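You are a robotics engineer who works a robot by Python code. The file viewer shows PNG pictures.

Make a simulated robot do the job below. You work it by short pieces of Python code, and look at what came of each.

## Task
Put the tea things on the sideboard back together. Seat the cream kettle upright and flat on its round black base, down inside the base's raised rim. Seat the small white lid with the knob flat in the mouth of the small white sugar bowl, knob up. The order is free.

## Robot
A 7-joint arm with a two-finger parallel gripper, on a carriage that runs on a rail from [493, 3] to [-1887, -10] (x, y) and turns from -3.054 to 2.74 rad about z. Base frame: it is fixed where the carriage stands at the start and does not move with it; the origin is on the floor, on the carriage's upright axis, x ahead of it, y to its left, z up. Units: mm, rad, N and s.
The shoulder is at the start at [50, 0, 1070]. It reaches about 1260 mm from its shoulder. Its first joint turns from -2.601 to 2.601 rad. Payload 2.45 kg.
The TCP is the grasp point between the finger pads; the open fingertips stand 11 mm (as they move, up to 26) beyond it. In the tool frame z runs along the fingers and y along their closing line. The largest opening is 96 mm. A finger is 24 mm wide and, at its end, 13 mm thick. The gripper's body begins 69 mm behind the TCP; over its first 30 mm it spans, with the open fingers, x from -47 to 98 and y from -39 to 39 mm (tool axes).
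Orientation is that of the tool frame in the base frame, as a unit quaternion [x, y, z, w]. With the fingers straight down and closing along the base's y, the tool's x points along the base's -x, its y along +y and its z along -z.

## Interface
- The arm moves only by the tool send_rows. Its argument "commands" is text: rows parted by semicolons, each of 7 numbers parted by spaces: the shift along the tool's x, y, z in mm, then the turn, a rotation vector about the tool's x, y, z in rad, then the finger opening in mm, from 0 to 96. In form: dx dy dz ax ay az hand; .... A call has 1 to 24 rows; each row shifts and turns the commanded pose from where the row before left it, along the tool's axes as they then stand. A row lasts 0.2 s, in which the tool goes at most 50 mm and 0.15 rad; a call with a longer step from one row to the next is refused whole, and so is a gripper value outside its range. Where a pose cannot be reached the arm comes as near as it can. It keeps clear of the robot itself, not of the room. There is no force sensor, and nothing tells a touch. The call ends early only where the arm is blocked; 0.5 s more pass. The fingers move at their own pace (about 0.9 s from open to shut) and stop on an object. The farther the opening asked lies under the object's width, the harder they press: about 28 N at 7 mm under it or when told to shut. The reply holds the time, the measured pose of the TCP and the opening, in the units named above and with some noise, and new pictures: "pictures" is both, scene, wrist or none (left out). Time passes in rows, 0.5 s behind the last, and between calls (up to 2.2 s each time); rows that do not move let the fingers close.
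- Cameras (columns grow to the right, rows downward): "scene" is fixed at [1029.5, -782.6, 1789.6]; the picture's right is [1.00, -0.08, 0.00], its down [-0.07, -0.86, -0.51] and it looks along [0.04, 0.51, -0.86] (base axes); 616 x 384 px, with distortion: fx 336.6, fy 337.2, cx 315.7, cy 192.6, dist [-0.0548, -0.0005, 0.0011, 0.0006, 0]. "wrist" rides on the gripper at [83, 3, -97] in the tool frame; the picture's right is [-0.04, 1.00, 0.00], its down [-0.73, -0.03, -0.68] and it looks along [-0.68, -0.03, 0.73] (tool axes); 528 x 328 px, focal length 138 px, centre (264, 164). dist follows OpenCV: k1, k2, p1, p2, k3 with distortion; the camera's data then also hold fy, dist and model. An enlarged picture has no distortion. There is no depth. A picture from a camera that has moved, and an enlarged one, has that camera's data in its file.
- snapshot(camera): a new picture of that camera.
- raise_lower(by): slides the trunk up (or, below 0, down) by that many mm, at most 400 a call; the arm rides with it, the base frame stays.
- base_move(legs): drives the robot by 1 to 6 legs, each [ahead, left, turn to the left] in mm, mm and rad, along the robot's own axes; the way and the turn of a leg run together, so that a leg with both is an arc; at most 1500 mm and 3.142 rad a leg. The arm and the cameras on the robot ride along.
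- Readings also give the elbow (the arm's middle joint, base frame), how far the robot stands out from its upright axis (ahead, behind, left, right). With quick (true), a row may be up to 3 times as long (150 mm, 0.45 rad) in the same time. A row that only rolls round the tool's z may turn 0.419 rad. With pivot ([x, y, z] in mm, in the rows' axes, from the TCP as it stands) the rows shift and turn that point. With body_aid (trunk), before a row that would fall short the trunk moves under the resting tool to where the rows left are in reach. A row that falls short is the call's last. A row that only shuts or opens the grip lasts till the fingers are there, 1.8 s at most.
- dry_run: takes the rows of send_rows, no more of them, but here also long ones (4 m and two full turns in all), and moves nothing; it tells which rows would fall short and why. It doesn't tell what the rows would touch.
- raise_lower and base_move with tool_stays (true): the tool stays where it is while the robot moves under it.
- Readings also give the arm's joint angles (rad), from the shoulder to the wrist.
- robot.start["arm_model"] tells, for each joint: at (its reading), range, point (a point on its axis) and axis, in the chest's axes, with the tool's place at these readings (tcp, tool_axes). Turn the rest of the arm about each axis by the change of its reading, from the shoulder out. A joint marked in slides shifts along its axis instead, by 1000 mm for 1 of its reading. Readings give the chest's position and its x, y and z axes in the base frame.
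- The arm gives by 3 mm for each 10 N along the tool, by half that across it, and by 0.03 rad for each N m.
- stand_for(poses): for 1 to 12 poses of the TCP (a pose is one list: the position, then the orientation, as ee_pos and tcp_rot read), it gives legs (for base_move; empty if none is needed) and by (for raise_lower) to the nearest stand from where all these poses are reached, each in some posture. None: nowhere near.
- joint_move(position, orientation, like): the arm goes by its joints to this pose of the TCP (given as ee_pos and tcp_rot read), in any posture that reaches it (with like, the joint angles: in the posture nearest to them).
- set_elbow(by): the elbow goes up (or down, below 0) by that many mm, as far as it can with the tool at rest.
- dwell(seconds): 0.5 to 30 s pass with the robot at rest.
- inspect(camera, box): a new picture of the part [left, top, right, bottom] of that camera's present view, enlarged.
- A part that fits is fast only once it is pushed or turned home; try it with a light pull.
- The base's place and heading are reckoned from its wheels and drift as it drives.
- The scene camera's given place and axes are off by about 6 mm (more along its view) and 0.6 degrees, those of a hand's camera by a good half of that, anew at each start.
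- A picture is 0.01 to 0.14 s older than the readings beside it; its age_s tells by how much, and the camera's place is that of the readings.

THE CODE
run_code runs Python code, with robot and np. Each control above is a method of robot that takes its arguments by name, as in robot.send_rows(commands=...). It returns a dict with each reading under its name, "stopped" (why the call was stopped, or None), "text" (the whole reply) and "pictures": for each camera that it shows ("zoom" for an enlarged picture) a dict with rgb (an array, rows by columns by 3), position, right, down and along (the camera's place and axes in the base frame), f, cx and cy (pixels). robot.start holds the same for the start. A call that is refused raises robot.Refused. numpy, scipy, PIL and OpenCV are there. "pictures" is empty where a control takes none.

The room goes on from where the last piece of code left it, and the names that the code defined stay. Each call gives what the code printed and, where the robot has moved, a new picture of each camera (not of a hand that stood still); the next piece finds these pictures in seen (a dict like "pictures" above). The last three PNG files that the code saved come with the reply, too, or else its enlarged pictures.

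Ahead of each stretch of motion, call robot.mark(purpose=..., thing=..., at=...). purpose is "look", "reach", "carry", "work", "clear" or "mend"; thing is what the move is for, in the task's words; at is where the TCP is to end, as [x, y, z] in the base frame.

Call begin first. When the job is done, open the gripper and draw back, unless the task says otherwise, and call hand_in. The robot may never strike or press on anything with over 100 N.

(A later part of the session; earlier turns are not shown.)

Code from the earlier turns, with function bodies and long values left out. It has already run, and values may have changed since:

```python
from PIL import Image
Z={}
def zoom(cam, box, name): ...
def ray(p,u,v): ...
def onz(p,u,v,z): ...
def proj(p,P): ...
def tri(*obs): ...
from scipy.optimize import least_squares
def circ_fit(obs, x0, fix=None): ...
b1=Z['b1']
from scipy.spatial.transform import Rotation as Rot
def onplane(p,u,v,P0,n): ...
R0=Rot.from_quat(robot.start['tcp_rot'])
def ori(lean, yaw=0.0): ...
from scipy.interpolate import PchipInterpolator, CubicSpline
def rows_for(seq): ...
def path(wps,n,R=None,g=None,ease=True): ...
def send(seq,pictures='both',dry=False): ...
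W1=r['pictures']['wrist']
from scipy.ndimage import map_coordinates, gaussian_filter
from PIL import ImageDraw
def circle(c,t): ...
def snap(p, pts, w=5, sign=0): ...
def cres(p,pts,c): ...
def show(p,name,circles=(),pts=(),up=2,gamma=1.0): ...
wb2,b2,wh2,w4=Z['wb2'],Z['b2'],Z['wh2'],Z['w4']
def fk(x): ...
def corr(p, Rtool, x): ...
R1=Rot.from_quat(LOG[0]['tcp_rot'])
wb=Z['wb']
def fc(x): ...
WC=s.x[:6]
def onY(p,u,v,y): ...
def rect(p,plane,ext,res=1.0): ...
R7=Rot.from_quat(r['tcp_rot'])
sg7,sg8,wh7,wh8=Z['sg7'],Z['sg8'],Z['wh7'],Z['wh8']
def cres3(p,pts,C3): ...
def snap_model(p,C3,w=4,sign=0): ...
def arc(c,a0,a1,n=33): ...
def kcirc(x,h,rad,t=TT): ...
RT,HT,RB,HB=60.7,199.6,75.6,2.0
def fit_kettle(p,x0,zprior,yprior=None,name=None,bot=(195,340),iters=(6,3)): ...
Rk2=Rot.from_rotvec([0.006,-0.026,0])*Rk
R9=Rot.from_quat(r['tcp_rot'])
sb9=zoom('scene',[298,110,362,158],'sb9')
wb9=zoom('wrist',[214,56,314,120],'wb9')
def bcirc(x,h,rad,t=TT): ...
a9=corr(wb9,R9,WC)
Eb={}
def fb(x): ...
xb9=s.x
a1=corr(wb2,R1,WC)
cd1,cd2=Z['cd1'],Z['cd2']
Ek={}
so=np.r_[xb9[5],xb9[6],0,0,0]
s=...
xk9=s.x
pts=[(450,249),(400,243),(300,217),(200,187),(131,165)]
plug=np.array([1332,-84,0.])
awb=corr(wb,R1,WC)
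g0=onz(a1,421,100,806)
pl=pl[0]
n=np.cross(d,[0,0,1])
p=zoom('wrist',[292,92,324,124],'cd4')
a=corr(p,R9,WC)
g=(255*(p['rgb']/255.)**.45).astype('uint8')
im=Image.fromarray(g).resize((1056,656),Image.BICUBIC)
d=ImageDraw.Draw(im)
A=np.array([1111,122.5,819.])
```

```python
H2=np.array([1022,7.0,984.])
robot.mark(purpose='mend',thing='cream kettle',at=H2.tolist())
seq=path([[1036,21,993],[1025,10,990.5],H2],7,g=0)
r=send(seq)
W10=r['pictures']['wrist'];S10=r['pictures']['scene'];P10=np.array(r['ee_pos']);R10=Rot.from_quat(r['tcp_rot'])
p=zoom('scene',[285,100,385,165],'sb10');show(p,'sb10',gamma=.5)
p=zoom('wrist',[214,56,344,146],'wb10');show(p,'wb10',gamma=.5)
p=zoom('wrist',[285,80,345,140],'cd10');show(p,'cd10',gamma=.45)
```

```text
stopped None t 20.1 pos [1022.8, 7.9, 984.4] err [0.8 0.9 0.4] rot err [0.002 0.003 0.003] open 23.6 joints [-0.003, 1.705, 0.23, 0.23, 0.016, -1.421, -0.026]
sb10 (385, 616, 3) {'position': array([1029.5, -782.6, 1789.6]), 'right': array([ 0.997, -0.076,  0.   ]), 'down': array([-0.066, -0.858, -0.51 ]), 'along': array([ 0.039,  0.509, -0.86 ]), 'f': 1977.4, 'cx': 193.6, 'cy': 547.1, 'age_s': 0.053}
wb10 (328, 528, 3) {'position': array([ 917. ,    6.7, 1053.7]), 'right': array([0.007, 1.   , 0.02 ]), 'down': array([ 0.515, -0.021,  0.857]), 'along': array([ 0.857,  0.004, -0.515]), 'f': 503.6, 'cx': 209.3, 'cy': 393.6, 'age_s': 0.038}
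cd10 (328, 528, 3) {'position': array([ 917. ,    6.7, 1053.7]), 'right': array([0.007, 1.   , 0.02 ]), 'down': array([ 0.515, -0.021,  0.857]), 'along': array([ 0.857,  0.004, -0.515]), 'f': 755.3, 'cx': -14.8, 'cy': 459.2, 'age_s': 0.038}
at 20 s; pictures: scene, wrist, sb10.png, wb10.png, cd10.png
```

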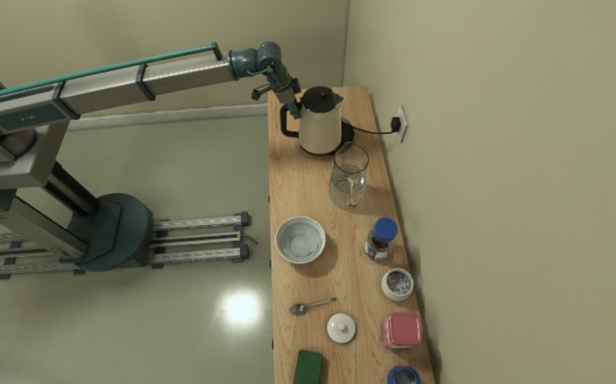

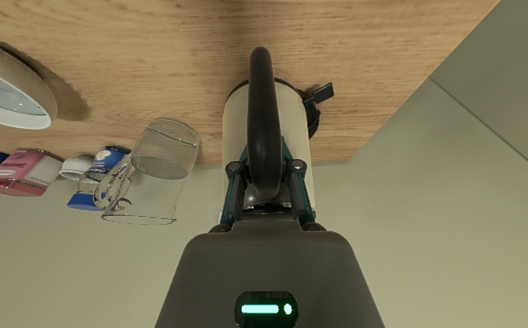

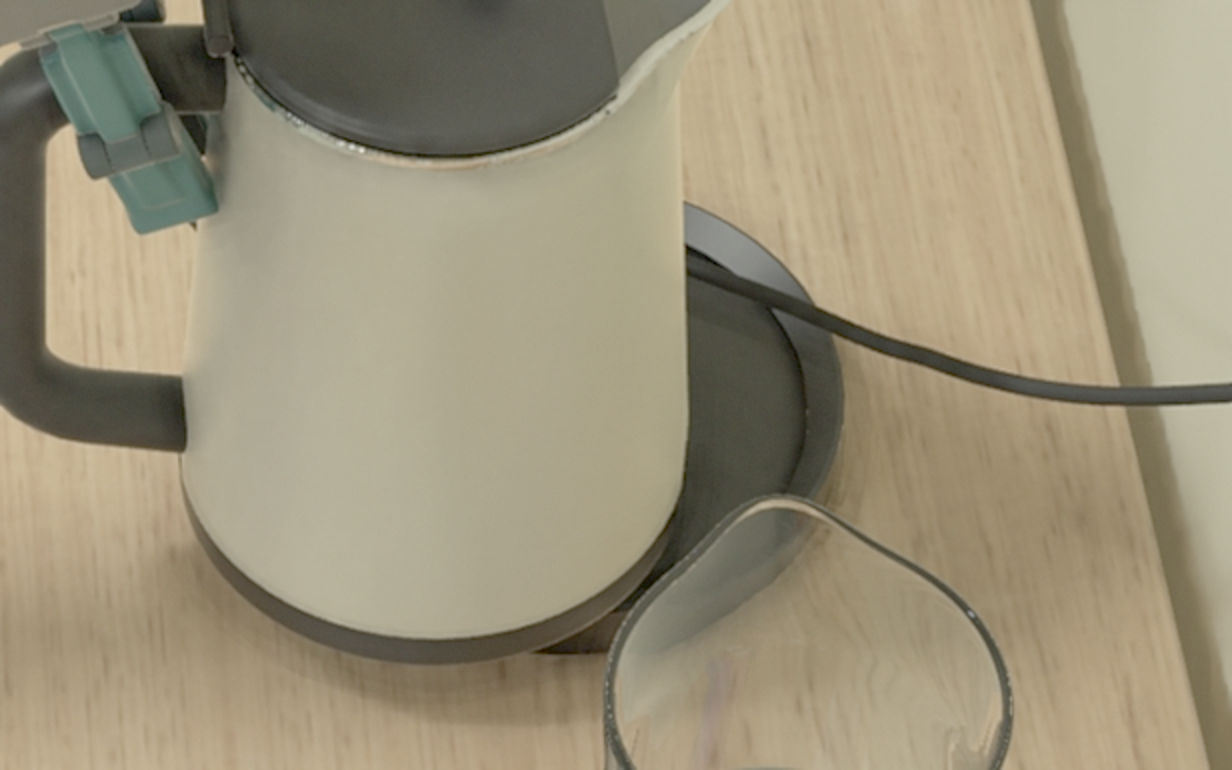

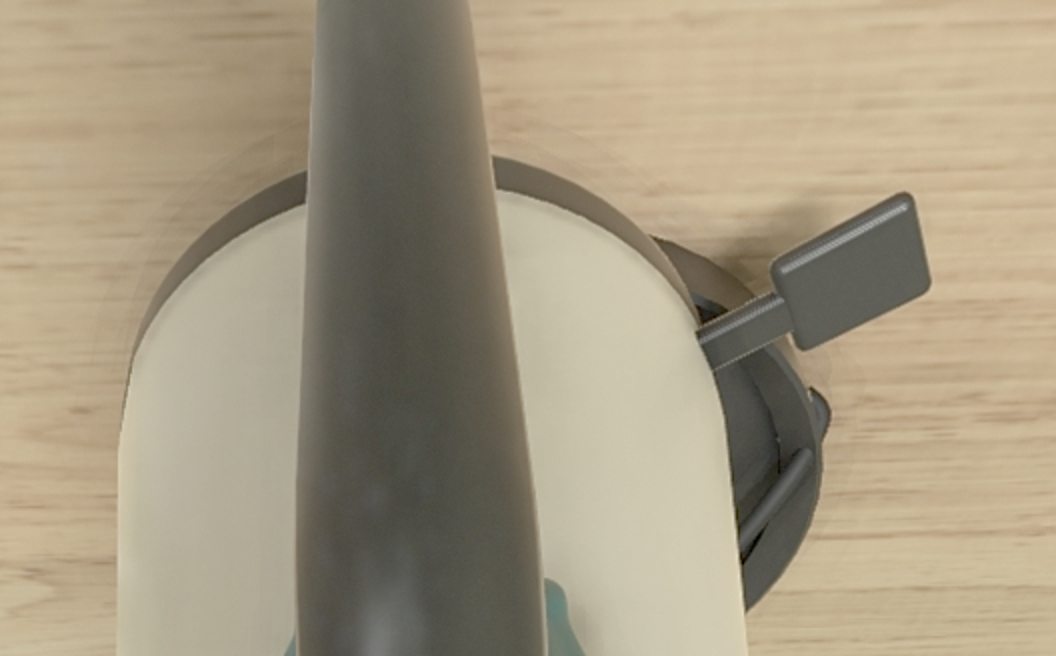

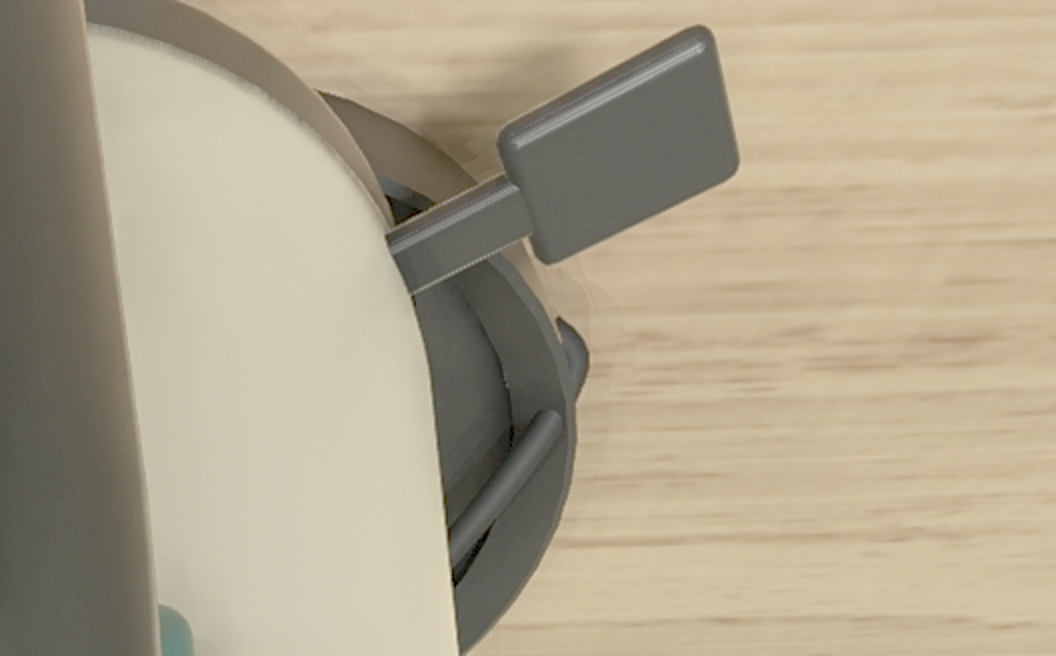

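```python
sb10,wb10,cd10=Z['sb10'],Z['wb10'],Z['cd10']
a=corr(cd10,R10,WC);a10=corr(wb10,R10,WC)
g1=onz(a,285,170,806);print(g1, onz(a,275,208,818))
A=onz(a,275,208,818)
for da in (0,4,8):
    d=pl-A;d[2]=0;d/=np.linalg.norm(d);d=Rot.from_rotvec([0,0,np.radians(da)]).apply(d);n=np.cross(d,[0,0,1])
    print('az',np.degrees(np.arctan2(d[1],d[0])))
    for uv in [(275,208),(255,238),(228,272)]:
        Q=onplane(a,*uv,A,n);print('  w',round((Q-A)@d),Q.round())
    for uv in [(345,132),(400,154),(450,175),(520,195),(600,198)]:
        Q=onplane(sb10,*uv,A+[2,7,0],n)-[2,7,0];print('  s',round((Q-A)@d),Q.round())
Ek['s']=snap(sb10,[(96,255),(125,298),(170,324),(215,332),(260,326)],w=3)
Ek['w']=np.vstack([snap(wb10,[(68,175),(88,133),(120,102),(150,87)],w=3),snap(wb10,[(250,78),(290,92),(322,117)],w=3)])
for rr in (76,78.8):
  s=least_squares(lambda x:np.r_[cres3(sb10,Ek['s'],kcirc(x[:5]+so,HB,rr)),cres3(a10,Ek['w'],kcirc(x,HB,rr)),(x[3]+0.02)/.01,(x[4])/.01],[1103,2,823,-.02,0],loss='soft_l1',x_scale=[1,1,1,.01,.01]);print('foot',rr,s.x,np.sqrt(np.mean(s.fun**2)))
Eb['s10']=snap(sb10,[(345,102),(380,123),(410,158),(422,200),(414,240)],w=3)
s=least_squares(lambda x:cres(sb10,Eb['s10'],[x[0],x[1],818.7,90.6]),[1147,47]);print('base (scene)',s.x)
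```

```text
[1107.424  125.176  806.   ] [1115.754  121.204  818.   ]
az -45.12819894152613
  w 0 [1116.  121.  818.]
  w 11 [1123.  114.  826.]
  w 24 [1133.  104.  835.]
  s 100 [1186.   50.  864.]
  s 142 [1216.   21.  874.]
  s 179 [1242.   -6.  882.]
  s 227 [1276.  -40.  901.]
  s 277 [1311.  -75.  936.]
az -41.12819894152613
  w 0 [1116.  121.  818.]
  w 11 [1124.  114.  826.]
  w 25 [1135.  105.  833.]
  s 96 [1188.   58.  855.]
  s 136 [1218.   31.  862.]
  s 172 [1246.    8.  867.]
  s 220 [1282.  -24.  882.]
  s 269 [1318.  -56.  913.]
az -37.12819894152613
  w 0 [1116.  121.  818.]
  w 11 [1125.  114.  825.]
  w 26 [1136.  106.  831.]
  s 92 [1189.   66.  847.]
  s 132 [1221.   42.  850.]
  s 167 [1249.   20.  853.]
  s 214 [1287.   -8.  863.]
  s 263 [1326.  -38.  891.]
foot 76 [1100.192    6.468  821.304   -0.023    0.024] 1.6806411099889031
foot 78.8 [1102.837    7.021  824.454   -0.018   -0.002] 1.5405188745463714
base (scene) [1148.563   49.235]
at 20 s; pictures: none, as the robot has not moved
```

```python
H3=np.array([1068.5,45.,984.])
robot.mark(purpose='carry',thing='cream kettle',at=[1069,45,973])
seq=path([H3],9,g=0)
r=send(seq)
W11=r['pictures']['wrist'];S11=r['pictures']['scene'];P11=np.array(r['ee_pos']);R11=Rot.from_quat(r['tcp_rot'])
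sb11=zoom('scene',[298,105,378,160],'sb11');show(sb11,'sb11',gamma=.5)
wb11=zoom('wrist',[214,56,324,126],'wb11');show(wb11,'wb11',gamma=.5)
p=zoom('wrist',[285,80,335,130],'cd11');show(p,'cd11',gamma=.45)
```

```text
stopped None t 22.7 pos [1068.2, 45.4, 982.5] err [-0.3  0.4 -1.5] rot err [-0.004  0.003  0.   ] open 23.4 joints [-0.045, 1.698, 0.253, 0.253, -0.003, -1.41, 0.016]
sb11 (385, 616, 3) {'position': array([1029.5, -782.6, 1789.6]), 'right': array([ 0.997, -0.076,  0.   ]), 'down': array([-0.066, -0.858, -0.51 ]), 'along': array([ 0.039,  0.509, -0.86 ]), 'f': 2339.3, 'cx': 152.2, 'cy': 611.4, 'age_s': 0.076}
wb11 (328, 528, 3) {'position': array([ 962.4,   45. , 1053.3]), 'right': array([0.01 , 1.   , 0.011]), 'down': array([ 0.511, -0.015,  0.86 ]), 'along': array([ 0.86 , -0.002, -0.511]), 'f': 647.4, 'cx': 240.6, 'cy': 506.1, 'age_s': 0.027}
cd11 (328, 528, 3) {'position': array([ 962.4,   45. , 1053.3]), 'right': array([0.01 , 1.   , 0.011]), 'down': array([ 0.511, -0.015,  0.86 ]), 'along': array([ 0.86 , -0.002, -0.511]), 'f': 906.4, 'cx': -37.8, 'cy': 551.0, 'age_s': 0.027}
at 23 s; pictures: scene, wrist, sb11.png, wb11.png, cd11.png
```

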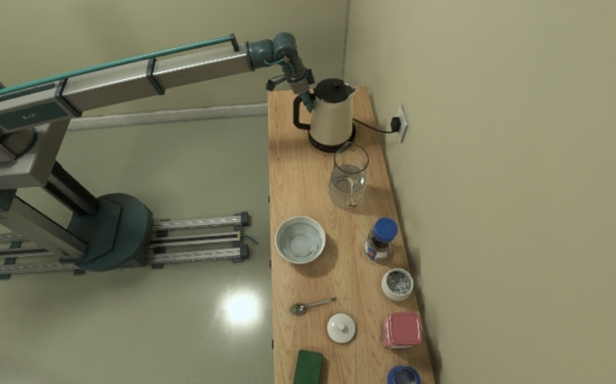

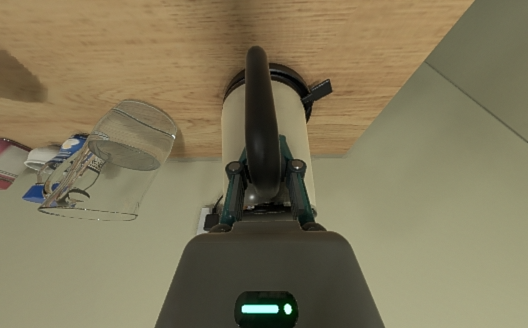

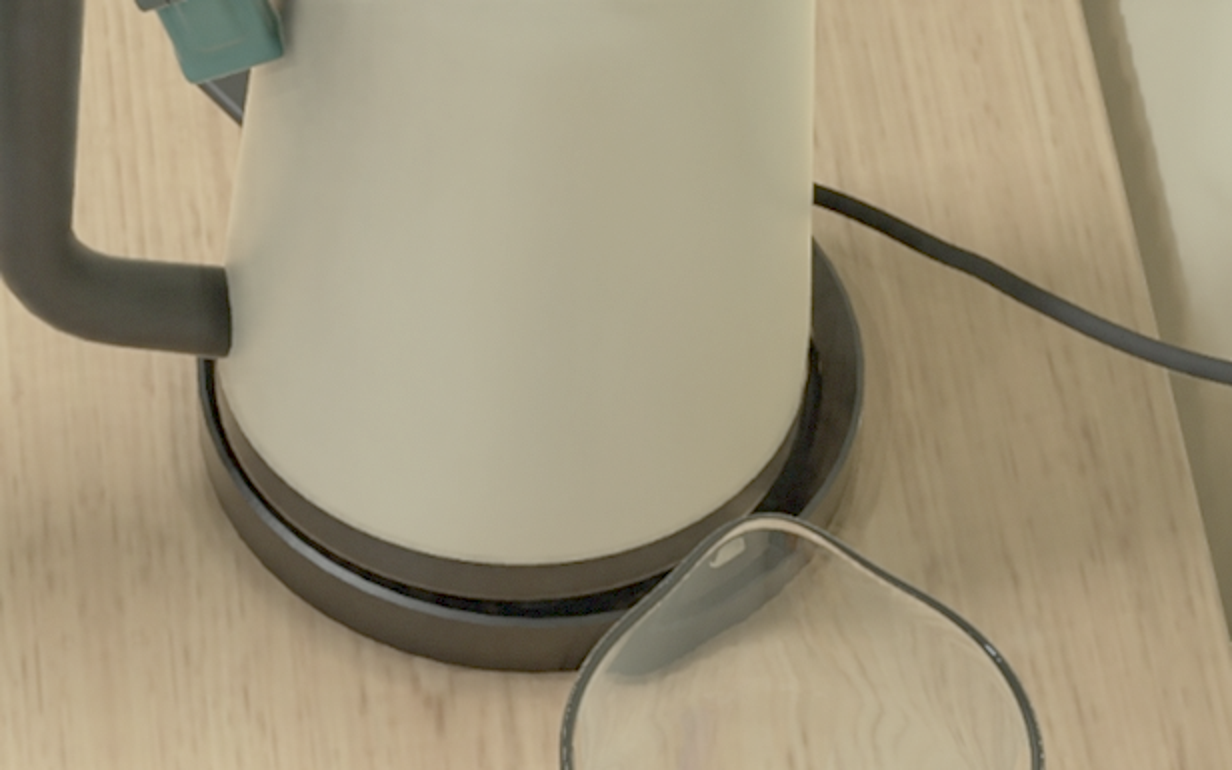

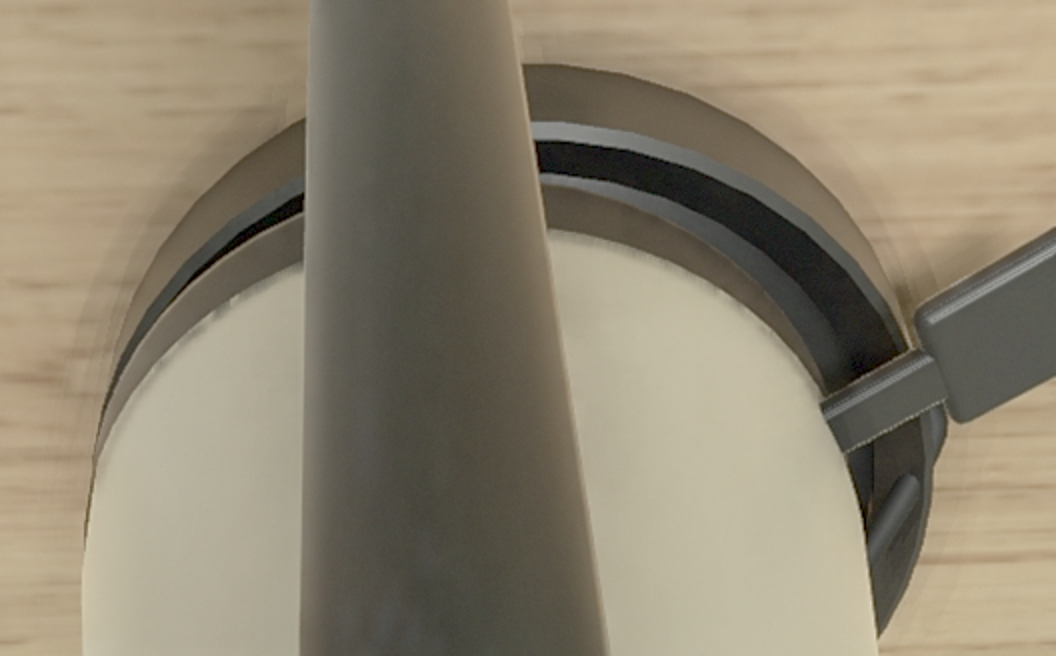

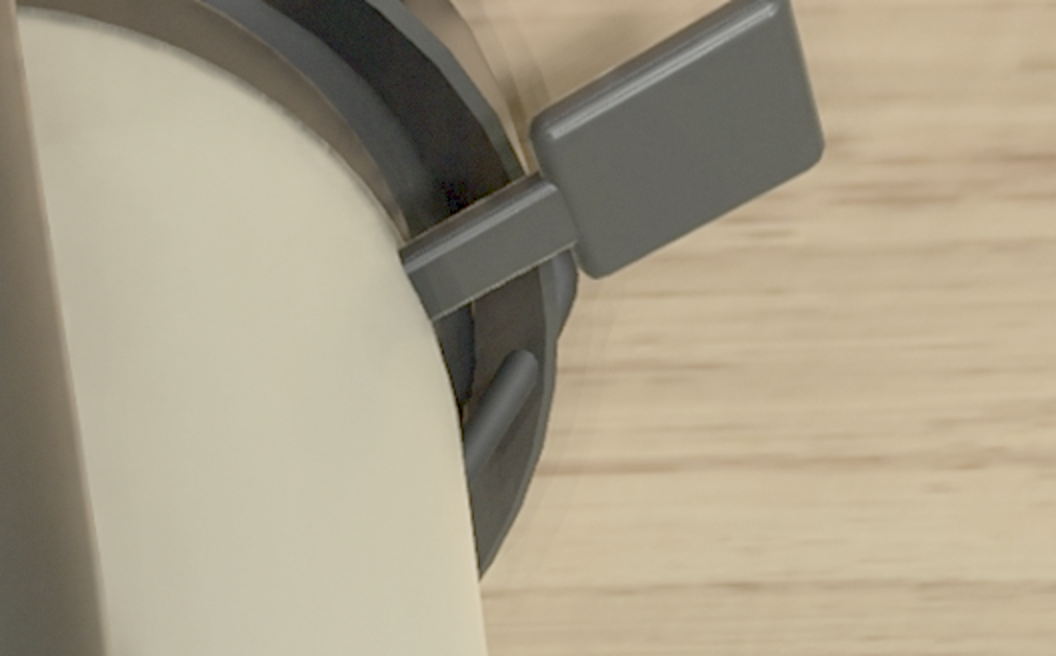

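```python
a11=corr(wb11,R11,WC)
e=dict(
 sb=snap(sb11,[(105,235),(130,278),(180,315),(235,333),(280,335)],w=3),
 st=np.vstack([snap(sb11,[(410,124),(426,152),(432,185),(426,220)],w=3),snap(sb11,[(104,218),(130,258),(180,292),(235,307),(300,306)],w=2)]),
 wb=np.vstack([snap(wb11,[(68,148),(100,97),(148,62)],w=3),snap(wb11,[(266,32),(320,39),(380,66),(430,115)],w=3)]),
 wt=np.vstack([snap(wb11,[(75,157),(110,116),(148,90)],w=2),snap(wb11,[(270,61),(330,70),(390,102),(440,157)],w=2),snap(wb11,[(466,245),(460,280),(443,313)],w=2)]),
 ks=snap(sb11,[(115,218),(145,258),(200,291),(260,300),(325,291)],w=3),
 kw=np.vstack([snap(wb11,[(58,198),(80,160),(115,126),(148,108)],w=3),snap(wb11,[(275,91),(325,104),(370,135),(405,182)],w=2)]))
def fb(x):
    b=np.r_[x[:2],797+x[2],0,0];so=np.r_[x[3],x[4],-x[2],0,0];k=x[5:10]
    return np.r_[cres3(sb11,e['sb'],bcirc(b+so,0,89.7)),cres3(sb11,e['st'],bcirc(b+so,21.7,90.6)),cres3(a11,e['wb'],bcirc(b,0,89.7)),cres3(a11,e['wt'],bcirc(b,21.7,90.6)),
      cres3(sb11,e['ks'],kcirc(k+so,0,x[10])),cres3(a11,e['kw'],kcirc(k,0,x[10])),(k[3]+.04)/.01,k[4]/.01,x[2]/1]
s=least_squares(fb,[1150,42,0,2,7,1148,38,823,-.04,0,78],loss='soft_l1',x_scale=[1,1,1,1,1,1,1,1,.01,.01,1]);print(s.x,np.sqrt(np.mean(s.fun**2)));x=s.x
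b=np.r_[x[:2],797+x[2],0,0];so_=np.r_[x[3],x[4],-x[2],0,0]
show(a11,'o2',[],list(proj(a11,bcirc(b,0,89.7)[::12]))+list(proj(a11,bcirc(b,21.7,90.6)[::12]))+list(proj(a11,kcirc(x[5:10],0,x[10])[::12])),gamma=.5)
a=corr(Z['cd11'],R11,WC);print('cord',onz(a,262,182,818),onz(a,238,225,826),onz(a,238,225,830),'grommet',onz(a,282,135,806))
sg11=zoom('scene',[265,65,395,165],'sg11')
x11=fit_kettle(sg11,[1150,46,822,-0.04,0],822,name='o1',bot=(190,275))
```

```text
[1152.745   48.92     2.758    2.109    9.795 1147.436   39.698  826.323
   -0.037    0.002   79.448] 1.8265527592796047
cord [1135.72   133.831  818.   ] [1144.905  127.437  826.   ] [1141.589  125.945  830.   ] grommet [1128.354  140.126  806.   ]
sg11 (385, 616, 3) {'position': array([1029.5, -782.6, 1789.6]), 'right': array([ 0.997, -0.076,  0.   ]), 'down': array([-0.066, -0.858, -0.51 ]), 'along': array([ 0.039,  0.509, -0.86 ]), 'f': 1278.3, 'cx': 252.9, 'cy': 489.7, 'age_s': 0.076}
kettle [1151.068   44.952  822.063   -0.043    0.   ] rms 1.07
at 23 s; pictures: o2.png, sg11.png, o1.png
```

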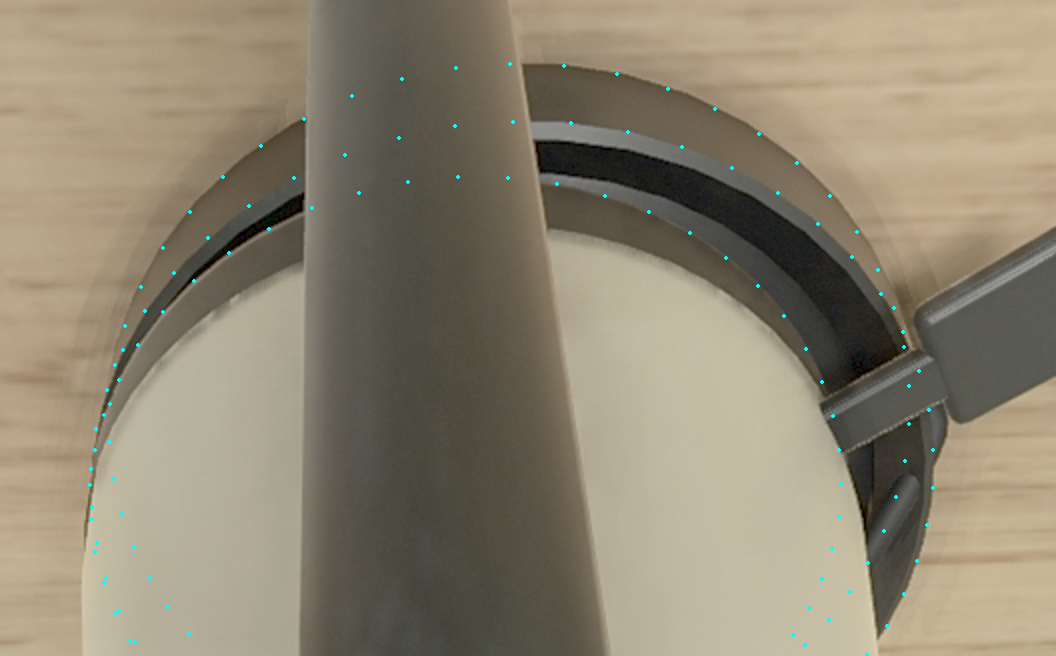

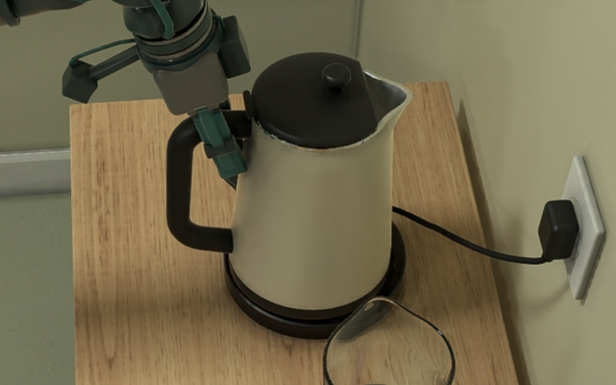

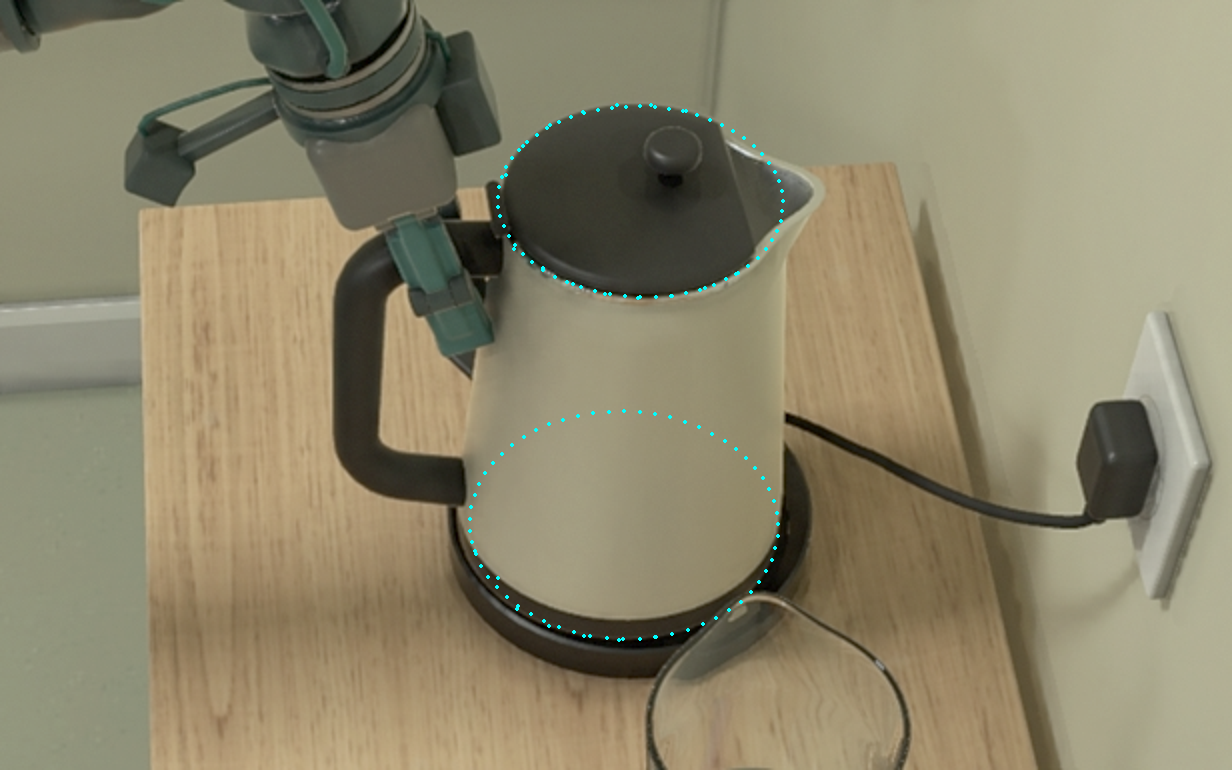

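```python
def snapdark(p,pts,w=4):
    g=gaussian_filter(p['rgb'].astype(float).mean(2),0.8);pts=np.array(pts,float)
    s=np.r_[0,np.cumsum(np.linalg.norm(np.diff(pts,axis=0),axis=1))];f=CubicSpline(s,pts,axis=0);out=[]
    for x in np.linspace(0,s[-1],max(4,int(s[-1]/14))):
        q=f(x);t=f(x,1);t/=np.linalg.norm(t);n=np.array([-t[1],t[0]]);k=np.arange(-w,w+.01,.1)
        v=np.mean([map_coordinates(g,[q[1]+k*n[1]+j*t[1],q[0]+k*n[0]+j*t[0]],order=1,mode='nearest') for j in(-2,-1,0,1,2)],0)
        out.append(q+n*k[np.argmin(v)]+0.5)
    return np.array(out)
f_w=np.vstack([snapdark(wb2,[(118,145),(113,180),(125,218),(165,255),(220,274),(280,277)]),snapdark(wb2,[(325,270),(375,245),(408,210),(418,175)])])
f_s=snapdark(b2,[(255,77),(310,77),(365,91),(400,110)])
s=least_squares(lambda x:np.r_[cres(a1,f_w,[1136.8,36.2,x[0],x[1]]),cres(b2,f_s,[1138.5,42.8,x[0],x[1]])],[812,80],loss='soft_l1');print(s.x,s.fun.round(1))
```

```text
[811.889  79.035] [-0.6 -0.4 -0.9 -0.1  0.3  0.5  0.5  0.3  0.2  0.2  0.1 -0.1 -0.1 -0.2
 -0.6 -0.  -0.3  0.1  0.3  0.4  0.4  0.6  0.6  0.9  0.9  0.9  0.7 -0.3
 -0.   0.5 -0.4 -0.4 -0.6 -0.6 -0.7 -0.8 -1.1]
at 23 s; pictures: none, as the robot has not moved
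```

```python
Rk3=Rot.from_rotvec([0.035,-0.002,0])*Rk2
H4=np.array([1075.5,50.5,980.5]);H5=np.array([1075.5,50.5,970.])
robot.mark(purpose='carry',thing='cream kettle',at=H5.tolist())
seq=path([H4],4,R=Rk3,g=0)
seq+=[(H4+(H5-H4)*u,Rk3,0.) for u in(.3,.6,.85,1)]
r=send(seq)
W12=r['pictures']['wrist'];S12=r['pictures']['scene'];P12=np.array(r['ee_pos']);R12=Rot.from_quat(r['tcp_rot'])
sb12=zoom('scene',[298,105,378,160],'sb12');show(sb12,'sb12',gamma=.5)
wb12=zoom('wrist',[214,56,324,126],'wb12');show(wb12,'wb12',gamma=.5)
p=zoom('wrist',[285,80,335,130],'cd12');show(p,'cd12',gamma=.45)
```

```text
stopped None t 24.6 pos [1073.2, 50.7, 973.9] err [-2.3  0.2  3.9] rot err [-0.008 -0.021 -0.002] open 23.4 joints [-0.044, 1.686, 0.251, 0.251, 0.028, -1.372, 0.017]
sb12 (385, 616, 3) {'position': array([1029.5, -782.6, 1789.6]), 'right': array([ 0.997, -0.076,  0.   ]), 'down': array([-0.066, -0.858, -0.51 ]), 'along': array([ 0.039,  0.509, -0.86 ]), 'f': 2339.3, 'cx': 152.2, 'cy': 611.4, 'age_s': 0.097}
wb12 (328, 528, 3) {'position': array([ 965.8,   48.8, 1041.4]), 'right': array([0.009, 0.999, 0.046]), 'down': array([ 0.492, -0.044,  0.87 ]), 'along': array([ 0.871,  0.015, -0.491]), 'f': 647.4, 'cx': 240.6, 'cy': 506.1, 'age_s': 0.048}
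cd12 (328, 528, 3) {'position': array([ 965.8,   48.8, 1041.4]), 'right': array([0.009, 0.999, 0.046]), 'down': array([ 0.492, -0.044,  0.87 ]), 'along': array([ 0.871,  0.015, -0.491]), 'f': 906.4, 'cx': -37.8, 'cy': 551.0, 'age_s': 0.048}
at 25 s; pictures: scene, wrist, sb12.png, wb12.png, cd12.png
```

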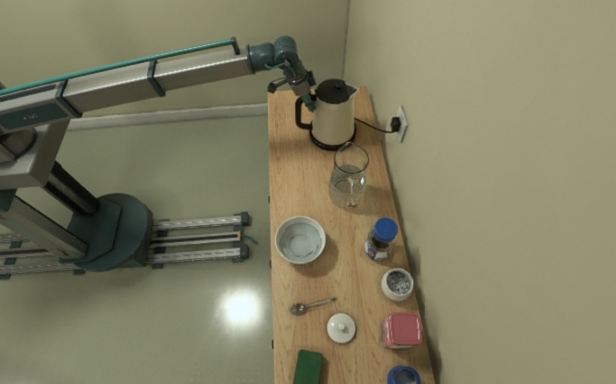

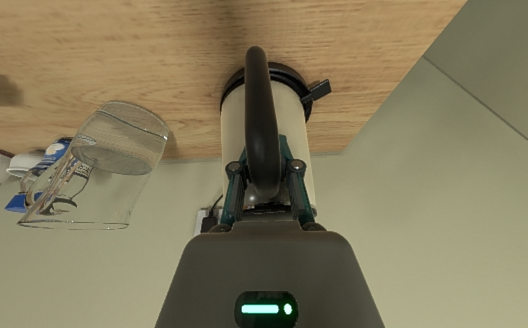

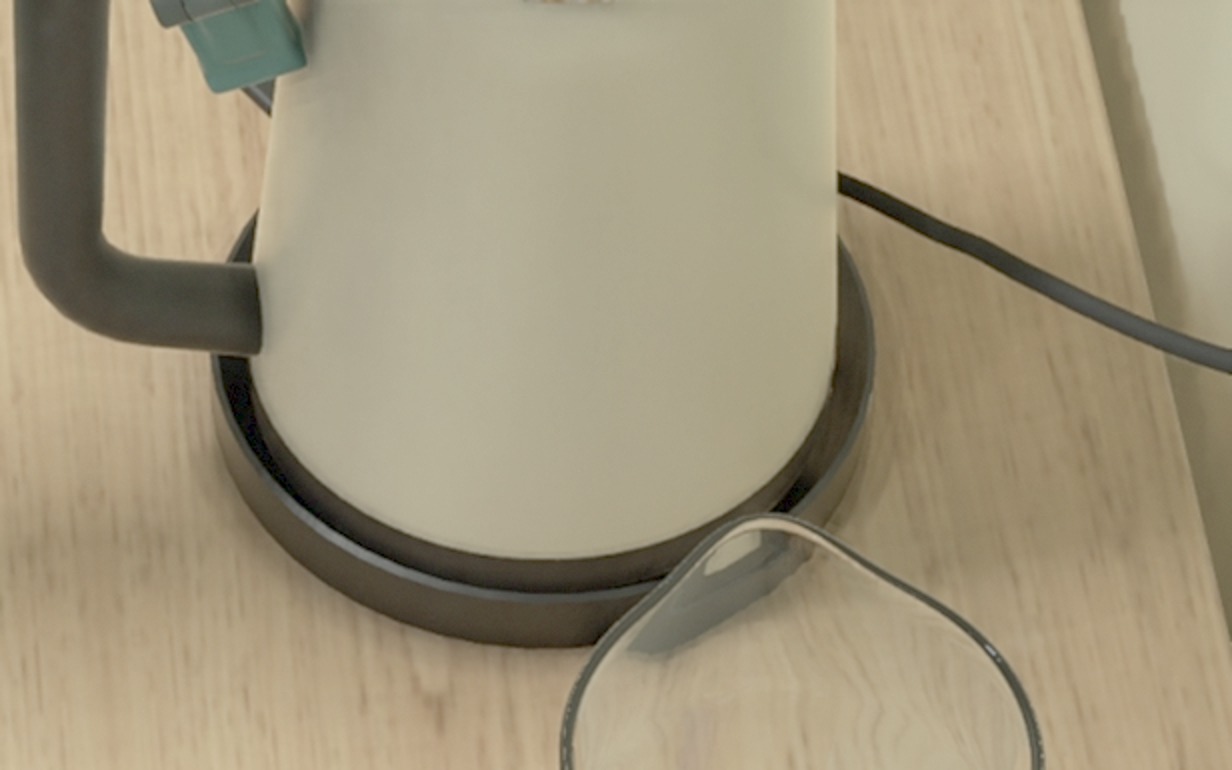

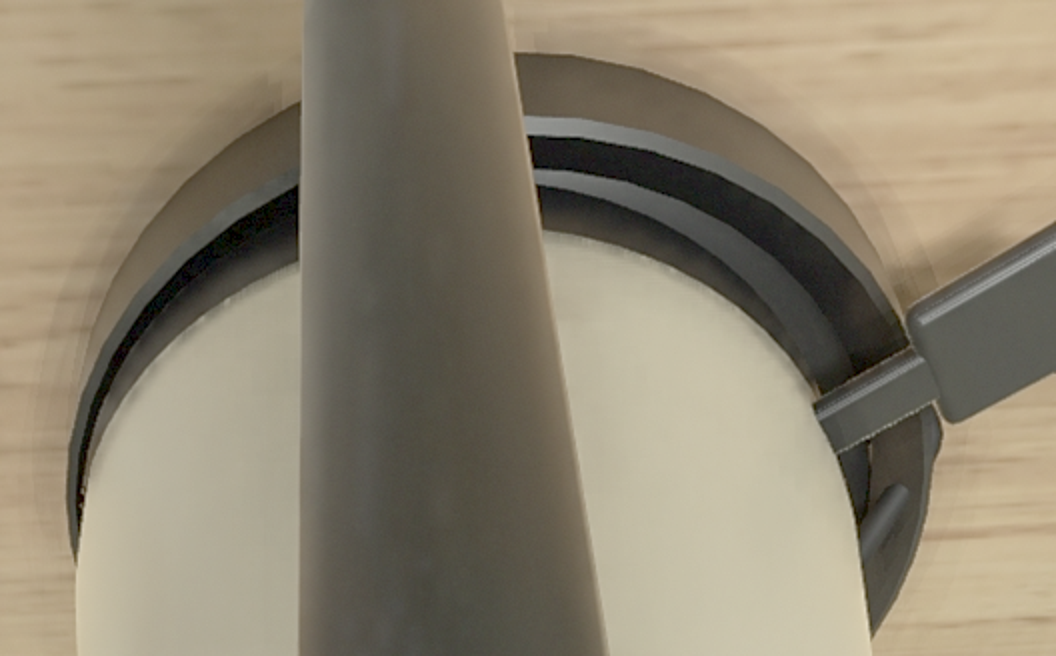

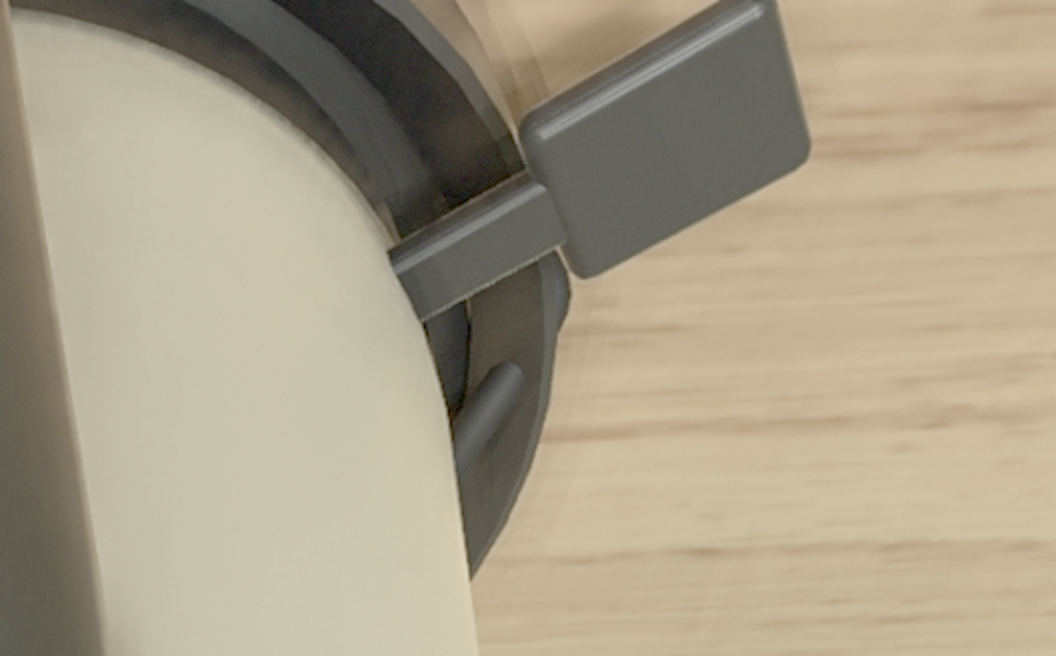

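```python
# calibrate the cream/black boundary circle on the flat kettle
bs7=snap(sg7,[(266,318),(295,351),(350,366),(400,357),(438,329)],w=3)
bw7=np.vstack([snap(wh7,[(197,128),(215,112),(240,101)],w=3),snap(wh7,[(293,101),(312,110),(328,125)],w=3)])
a7=corr(wh7,R7,WC)
s=least_squares(lambda x:np.r_[cres(sg7,bs7,[1007.5,-135.7,797+x[0],x[1]]),cres(a7,bw7,[x[2],x[3],797+x[0],x[1]])],[10,78,1005,-138],loss='soft_l1');print('boundary',s.x,np.sqrt(np.mean(s.fun**2)));HC,RC=s.x[:2]
def seat_fit(sb,sg,wa,x0,name='o'):
    x=np.array(x0,float) # base x,y, dz, scene off x,y, kettle x,y,z,rx,ry
    rng=lambda a,b:np.radians(np.linspace(a,b,33))
    for w in (6,3,2):
        b=np.r_[x[:2],797+x[2],0,0];so=np.r_[x[3],x[4],-x[2],0,0];k=x[5:10]
        e=dict(sb=snap_model(sb,bcirc(b+so,0,89.7,rng(200,272)),w),st=snap_model(sb,bcirc(b+so,21.7,90.6,rng(-20,25)),w),
          wb=np.vstack([snap_model(wa,bcirc(b,0,89.7,rng(*q)),w) for q in((130,168),(212,240))]),
          ks=snap_model(sb,kcirc(k+so,HC,RC,rng(195,285)),w),kw=np.vstack([snap_model(wa,kcirc(k,HC,RC,rng(*q)),w) for q in((128,160),(208,235))]),
          kt=np.vstack([snap_model(sg,kcirc(k+so,HT,RT,rng(*q)),w) for q in((65,160),(205,305))]))
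        def fb(x):
            b=np.r_[x[:2],797+x[2],0,0];so=np.r_[x[3],x[4],-x[2],0,0];k=x[5:10]
            return np.r_[cres3(sb,e['sb'],bcirc(b+so,0,89.7)),cres3(sb,e['st'],bcirc(b+so,21.7,90.6)),cres3(wa,e['wb'],bcirc(b,0,89.7)),cres3(sb,e['ks'],kcirc(k+so,HC,RC)),cres3(wa,e['kw'],kcirc(k,HC,RC)),cres3(sg,e['kt'],kcirc(k+so,HT,RT)),x[2]]
        s=least_squares(fb,x,loss='soft_l1',x_scale=[1]*8+[.01,.01]);x=s.x
    print('base',x[:3],'scene off',x[3:5],'kettle-base',x[5:7]-x[:2],'foot over table',x[7]-797-x[2],'tilt',x[8:],'rms',np.sqrt(np.mean(s.fun**2)))
    b=np.r_[x[:2],797+x[2],0,0];so=np.r_[x[3],x[4],-x[2],0,0];k=x[5:10]
    show(wa,name+'1',[],list(proj(wa,bcirc(b,0,89.7)[::12]))+list(proj(wa,bcirc(b,21.7,90.6)[::12]))+list(proj(wa,kcirc(k,HC,RC)[::12])),gamma=.5)
    show(sg,name+'2',[],list(proj(sg,bcirc(b+so,0,89.7)[::12]))+list(proj(sg,kcirc(k+so,HT,RT)[::12]))+list(proj(sg,kcirc(k+so,HC,RC)[::12])),gamma=.5)
    return x
sg12=zoom('scene',[275,70,385,160],'sg12')
x12=seat_fit(sb12,sg12,corr(wb12,R12,WC),[1157,55,2,2,9,1158,52,815,-.01,-.02])
```

```text
boundary [  18.765   77.757 1001.359 -138.199] 0.1376084092225447
sg12 (385, 616, 3) {'position': array([1029.5, -782.6, 1789.6]), 'right': array([ 0.997, -0.076,  0.   ]), 'down': array([-0.066, -0.858, -0.51 ]), 'along': array([ 0.039,  0.509, -0.86 ]), 'f': 1421.7, 'cx': 246.9, 'cy': 522.5, 'age_s': 0.097}
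base [1154.478   58.157    5.852] scene off [4.402 7.786] kettle-base [-0.076 -7.275] foot over table 11.552023522131588 tilt [-0.023 -0.017] rms 1.0103600371538795
at 25 s; pictures: sg12.png, o1.png, o2.png
```

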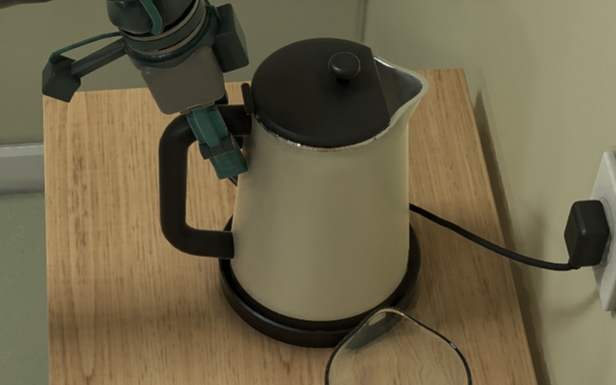

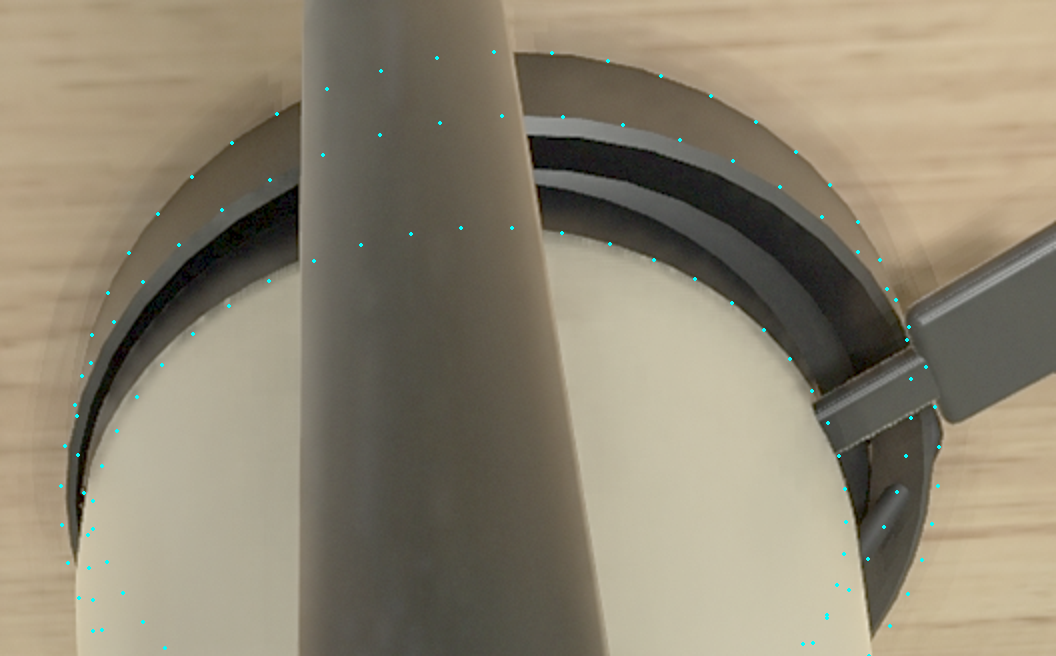

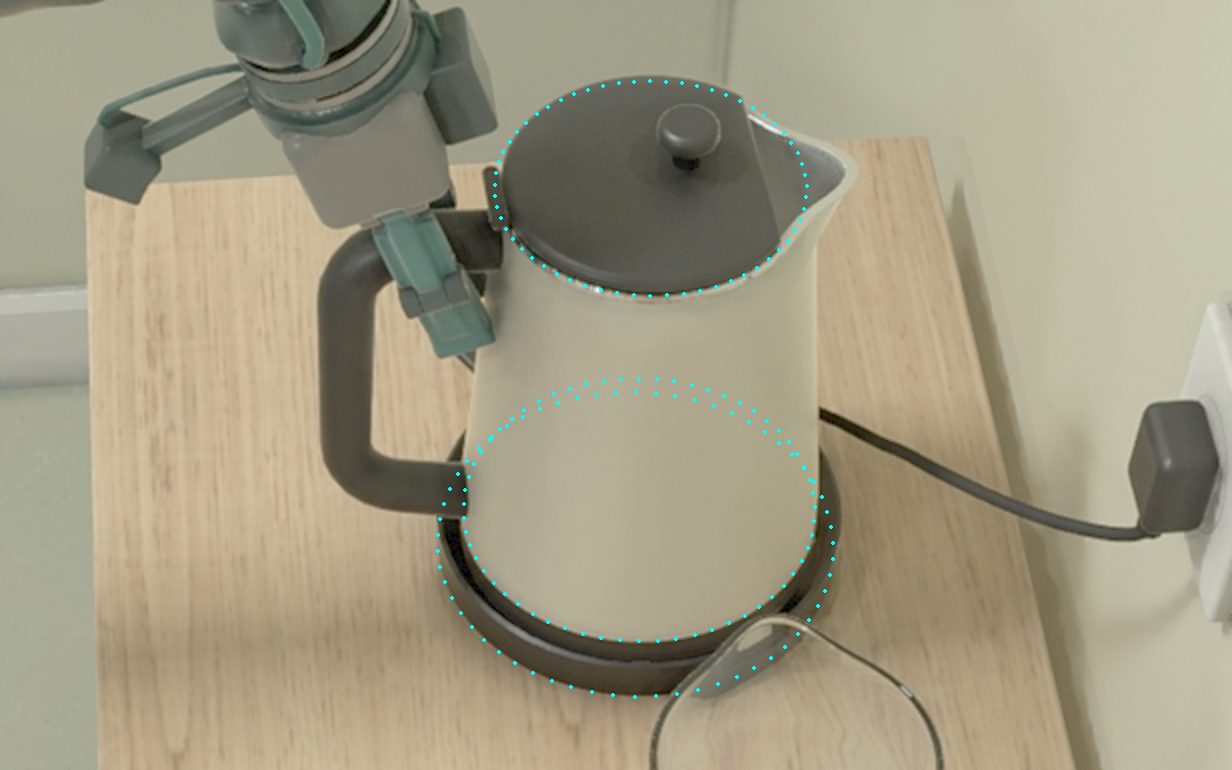

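```python
a12=corr(wb12,R12,WC)
fe=snap(wb12,[(272,84),(310,88),(350,104),(390,135),(418,168)],w=2)
ke=snap(wb12,[(273,93),(310,100),(350,120),(385,152),(403,180)],w=2)
ce=np.vstack([snap(wb12,[(275,115),(315,124),(355,147),(390,178)],w=2),snap(wb12,[(55,212),(80,178),(115,149),(146,133)],w=2)])
te=np.vstack([snap(wb12,[(266,58),(320,64),(380,92),(430,140),(449,166)],w=2),snap(wb12,[(42,190),(70,148),(110,109),(146,87)],w=2),snap(wb12,[(465,245),(458,282),(440,313)],w=2)])
be=np.vstack([snap(wb12,[(56,147),(90,95),(146,53)],w=3),snap(wb12,[(262,27),(320,35),(380,63),(430,115)],w=3)])
s=least_squares(lambda x:np.r_[cres(a12,te,[x[0],x[1],x[2]+21.7,90.6]),cres(a12,be,[x[0],x[1],x[2],89.7])],[1157,58,800],loss='soft_l1');bb=s.x;print('base',bb,np.sqrt(np.mean(s.fun**2)))
for nm,pts,z in(('floor edge',fe,15),('foot edge',ke,15),('boundary',ce,26)):
    Q=np.array([onz(a12,u,v,bb[2]+z) for u,v in pts])[:,:2]-bb[:2]
    print(nm,[(int(np.degrees(np.arctan2(q[1],q[0]))%360),round(float(np.hypot(*q)),1)) for q in Q])
# same edges on the flat kettle, for the foot's radius and the band's height
a5=corr(wh2,R1,WC)
k_b=snap(wh2,[(270,75),(305,79),(340,94),(360,112)],w=3);k_c=snap(wh2,[(275,85),(305,88),(335,101),(358,118)],w=2)
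show(wh2,'o1',[],list(k_b)+list(k_c));show(wb12,'o2',[],list(fe)+list(ke)+list(ce)+list(te)+list(be),gamma=.5)
for rr in(76,77,78,79):
    s=least_squares(lambda x:np.r_[cres(a12,ce,[x[0],x[1],bb[2]+x[2],rr])],[1158,53,26]);print(rr,s.x[:2]-bb[:2],s.x[2],np.sqrt(np.mean(s.fun**2)))
```

```text
base [1156.151   58.091  799.305] 2.734812066555782
floor edge [(174, 79.3), (170, 79.3), (166, 79.4), (162, 79.4), (158, 79.3), (154, 79.3), (150, 79.4), (145, 79.3), (141, 79.4), (136, 79.3), (131, 79.4), (126, 79.0)]
foot edge [(173, 76.8), (169, 76.3), (165, 76.0), (161, 75.4), (156, 75.0), (151, 74.5), (147, 74.1), (141, 73.6), (136, 73.2), (131, 72.6), (125, 72.6)]
boundary [(173, 75.4), (169, 75.0), (165, 74.7), (160, 74.2), (155, 73.9), (151, 73.5), (145, 72.9), (140, 71.4), (135, 72.5), (239, 84.9), (234, 84.1), (229, 83.3), (224, 82.5), (219, 81.7), (215, 80.9), (210, 80.2), (206, 79.5)]
76 [-7.345 -7.815] 38.299324336688045 1.0159079337421768
77 [-4.844 -7.757] 35.60457065262165 1.0159079337421044
78 [-2.344 -7.7  ] 32.909815675034075 1.0159079337421821
79 [ 0.157 -7.642] 30.21506334496658 1.015907933742281
at 25 s; pictures: o1.png, o2.png
```

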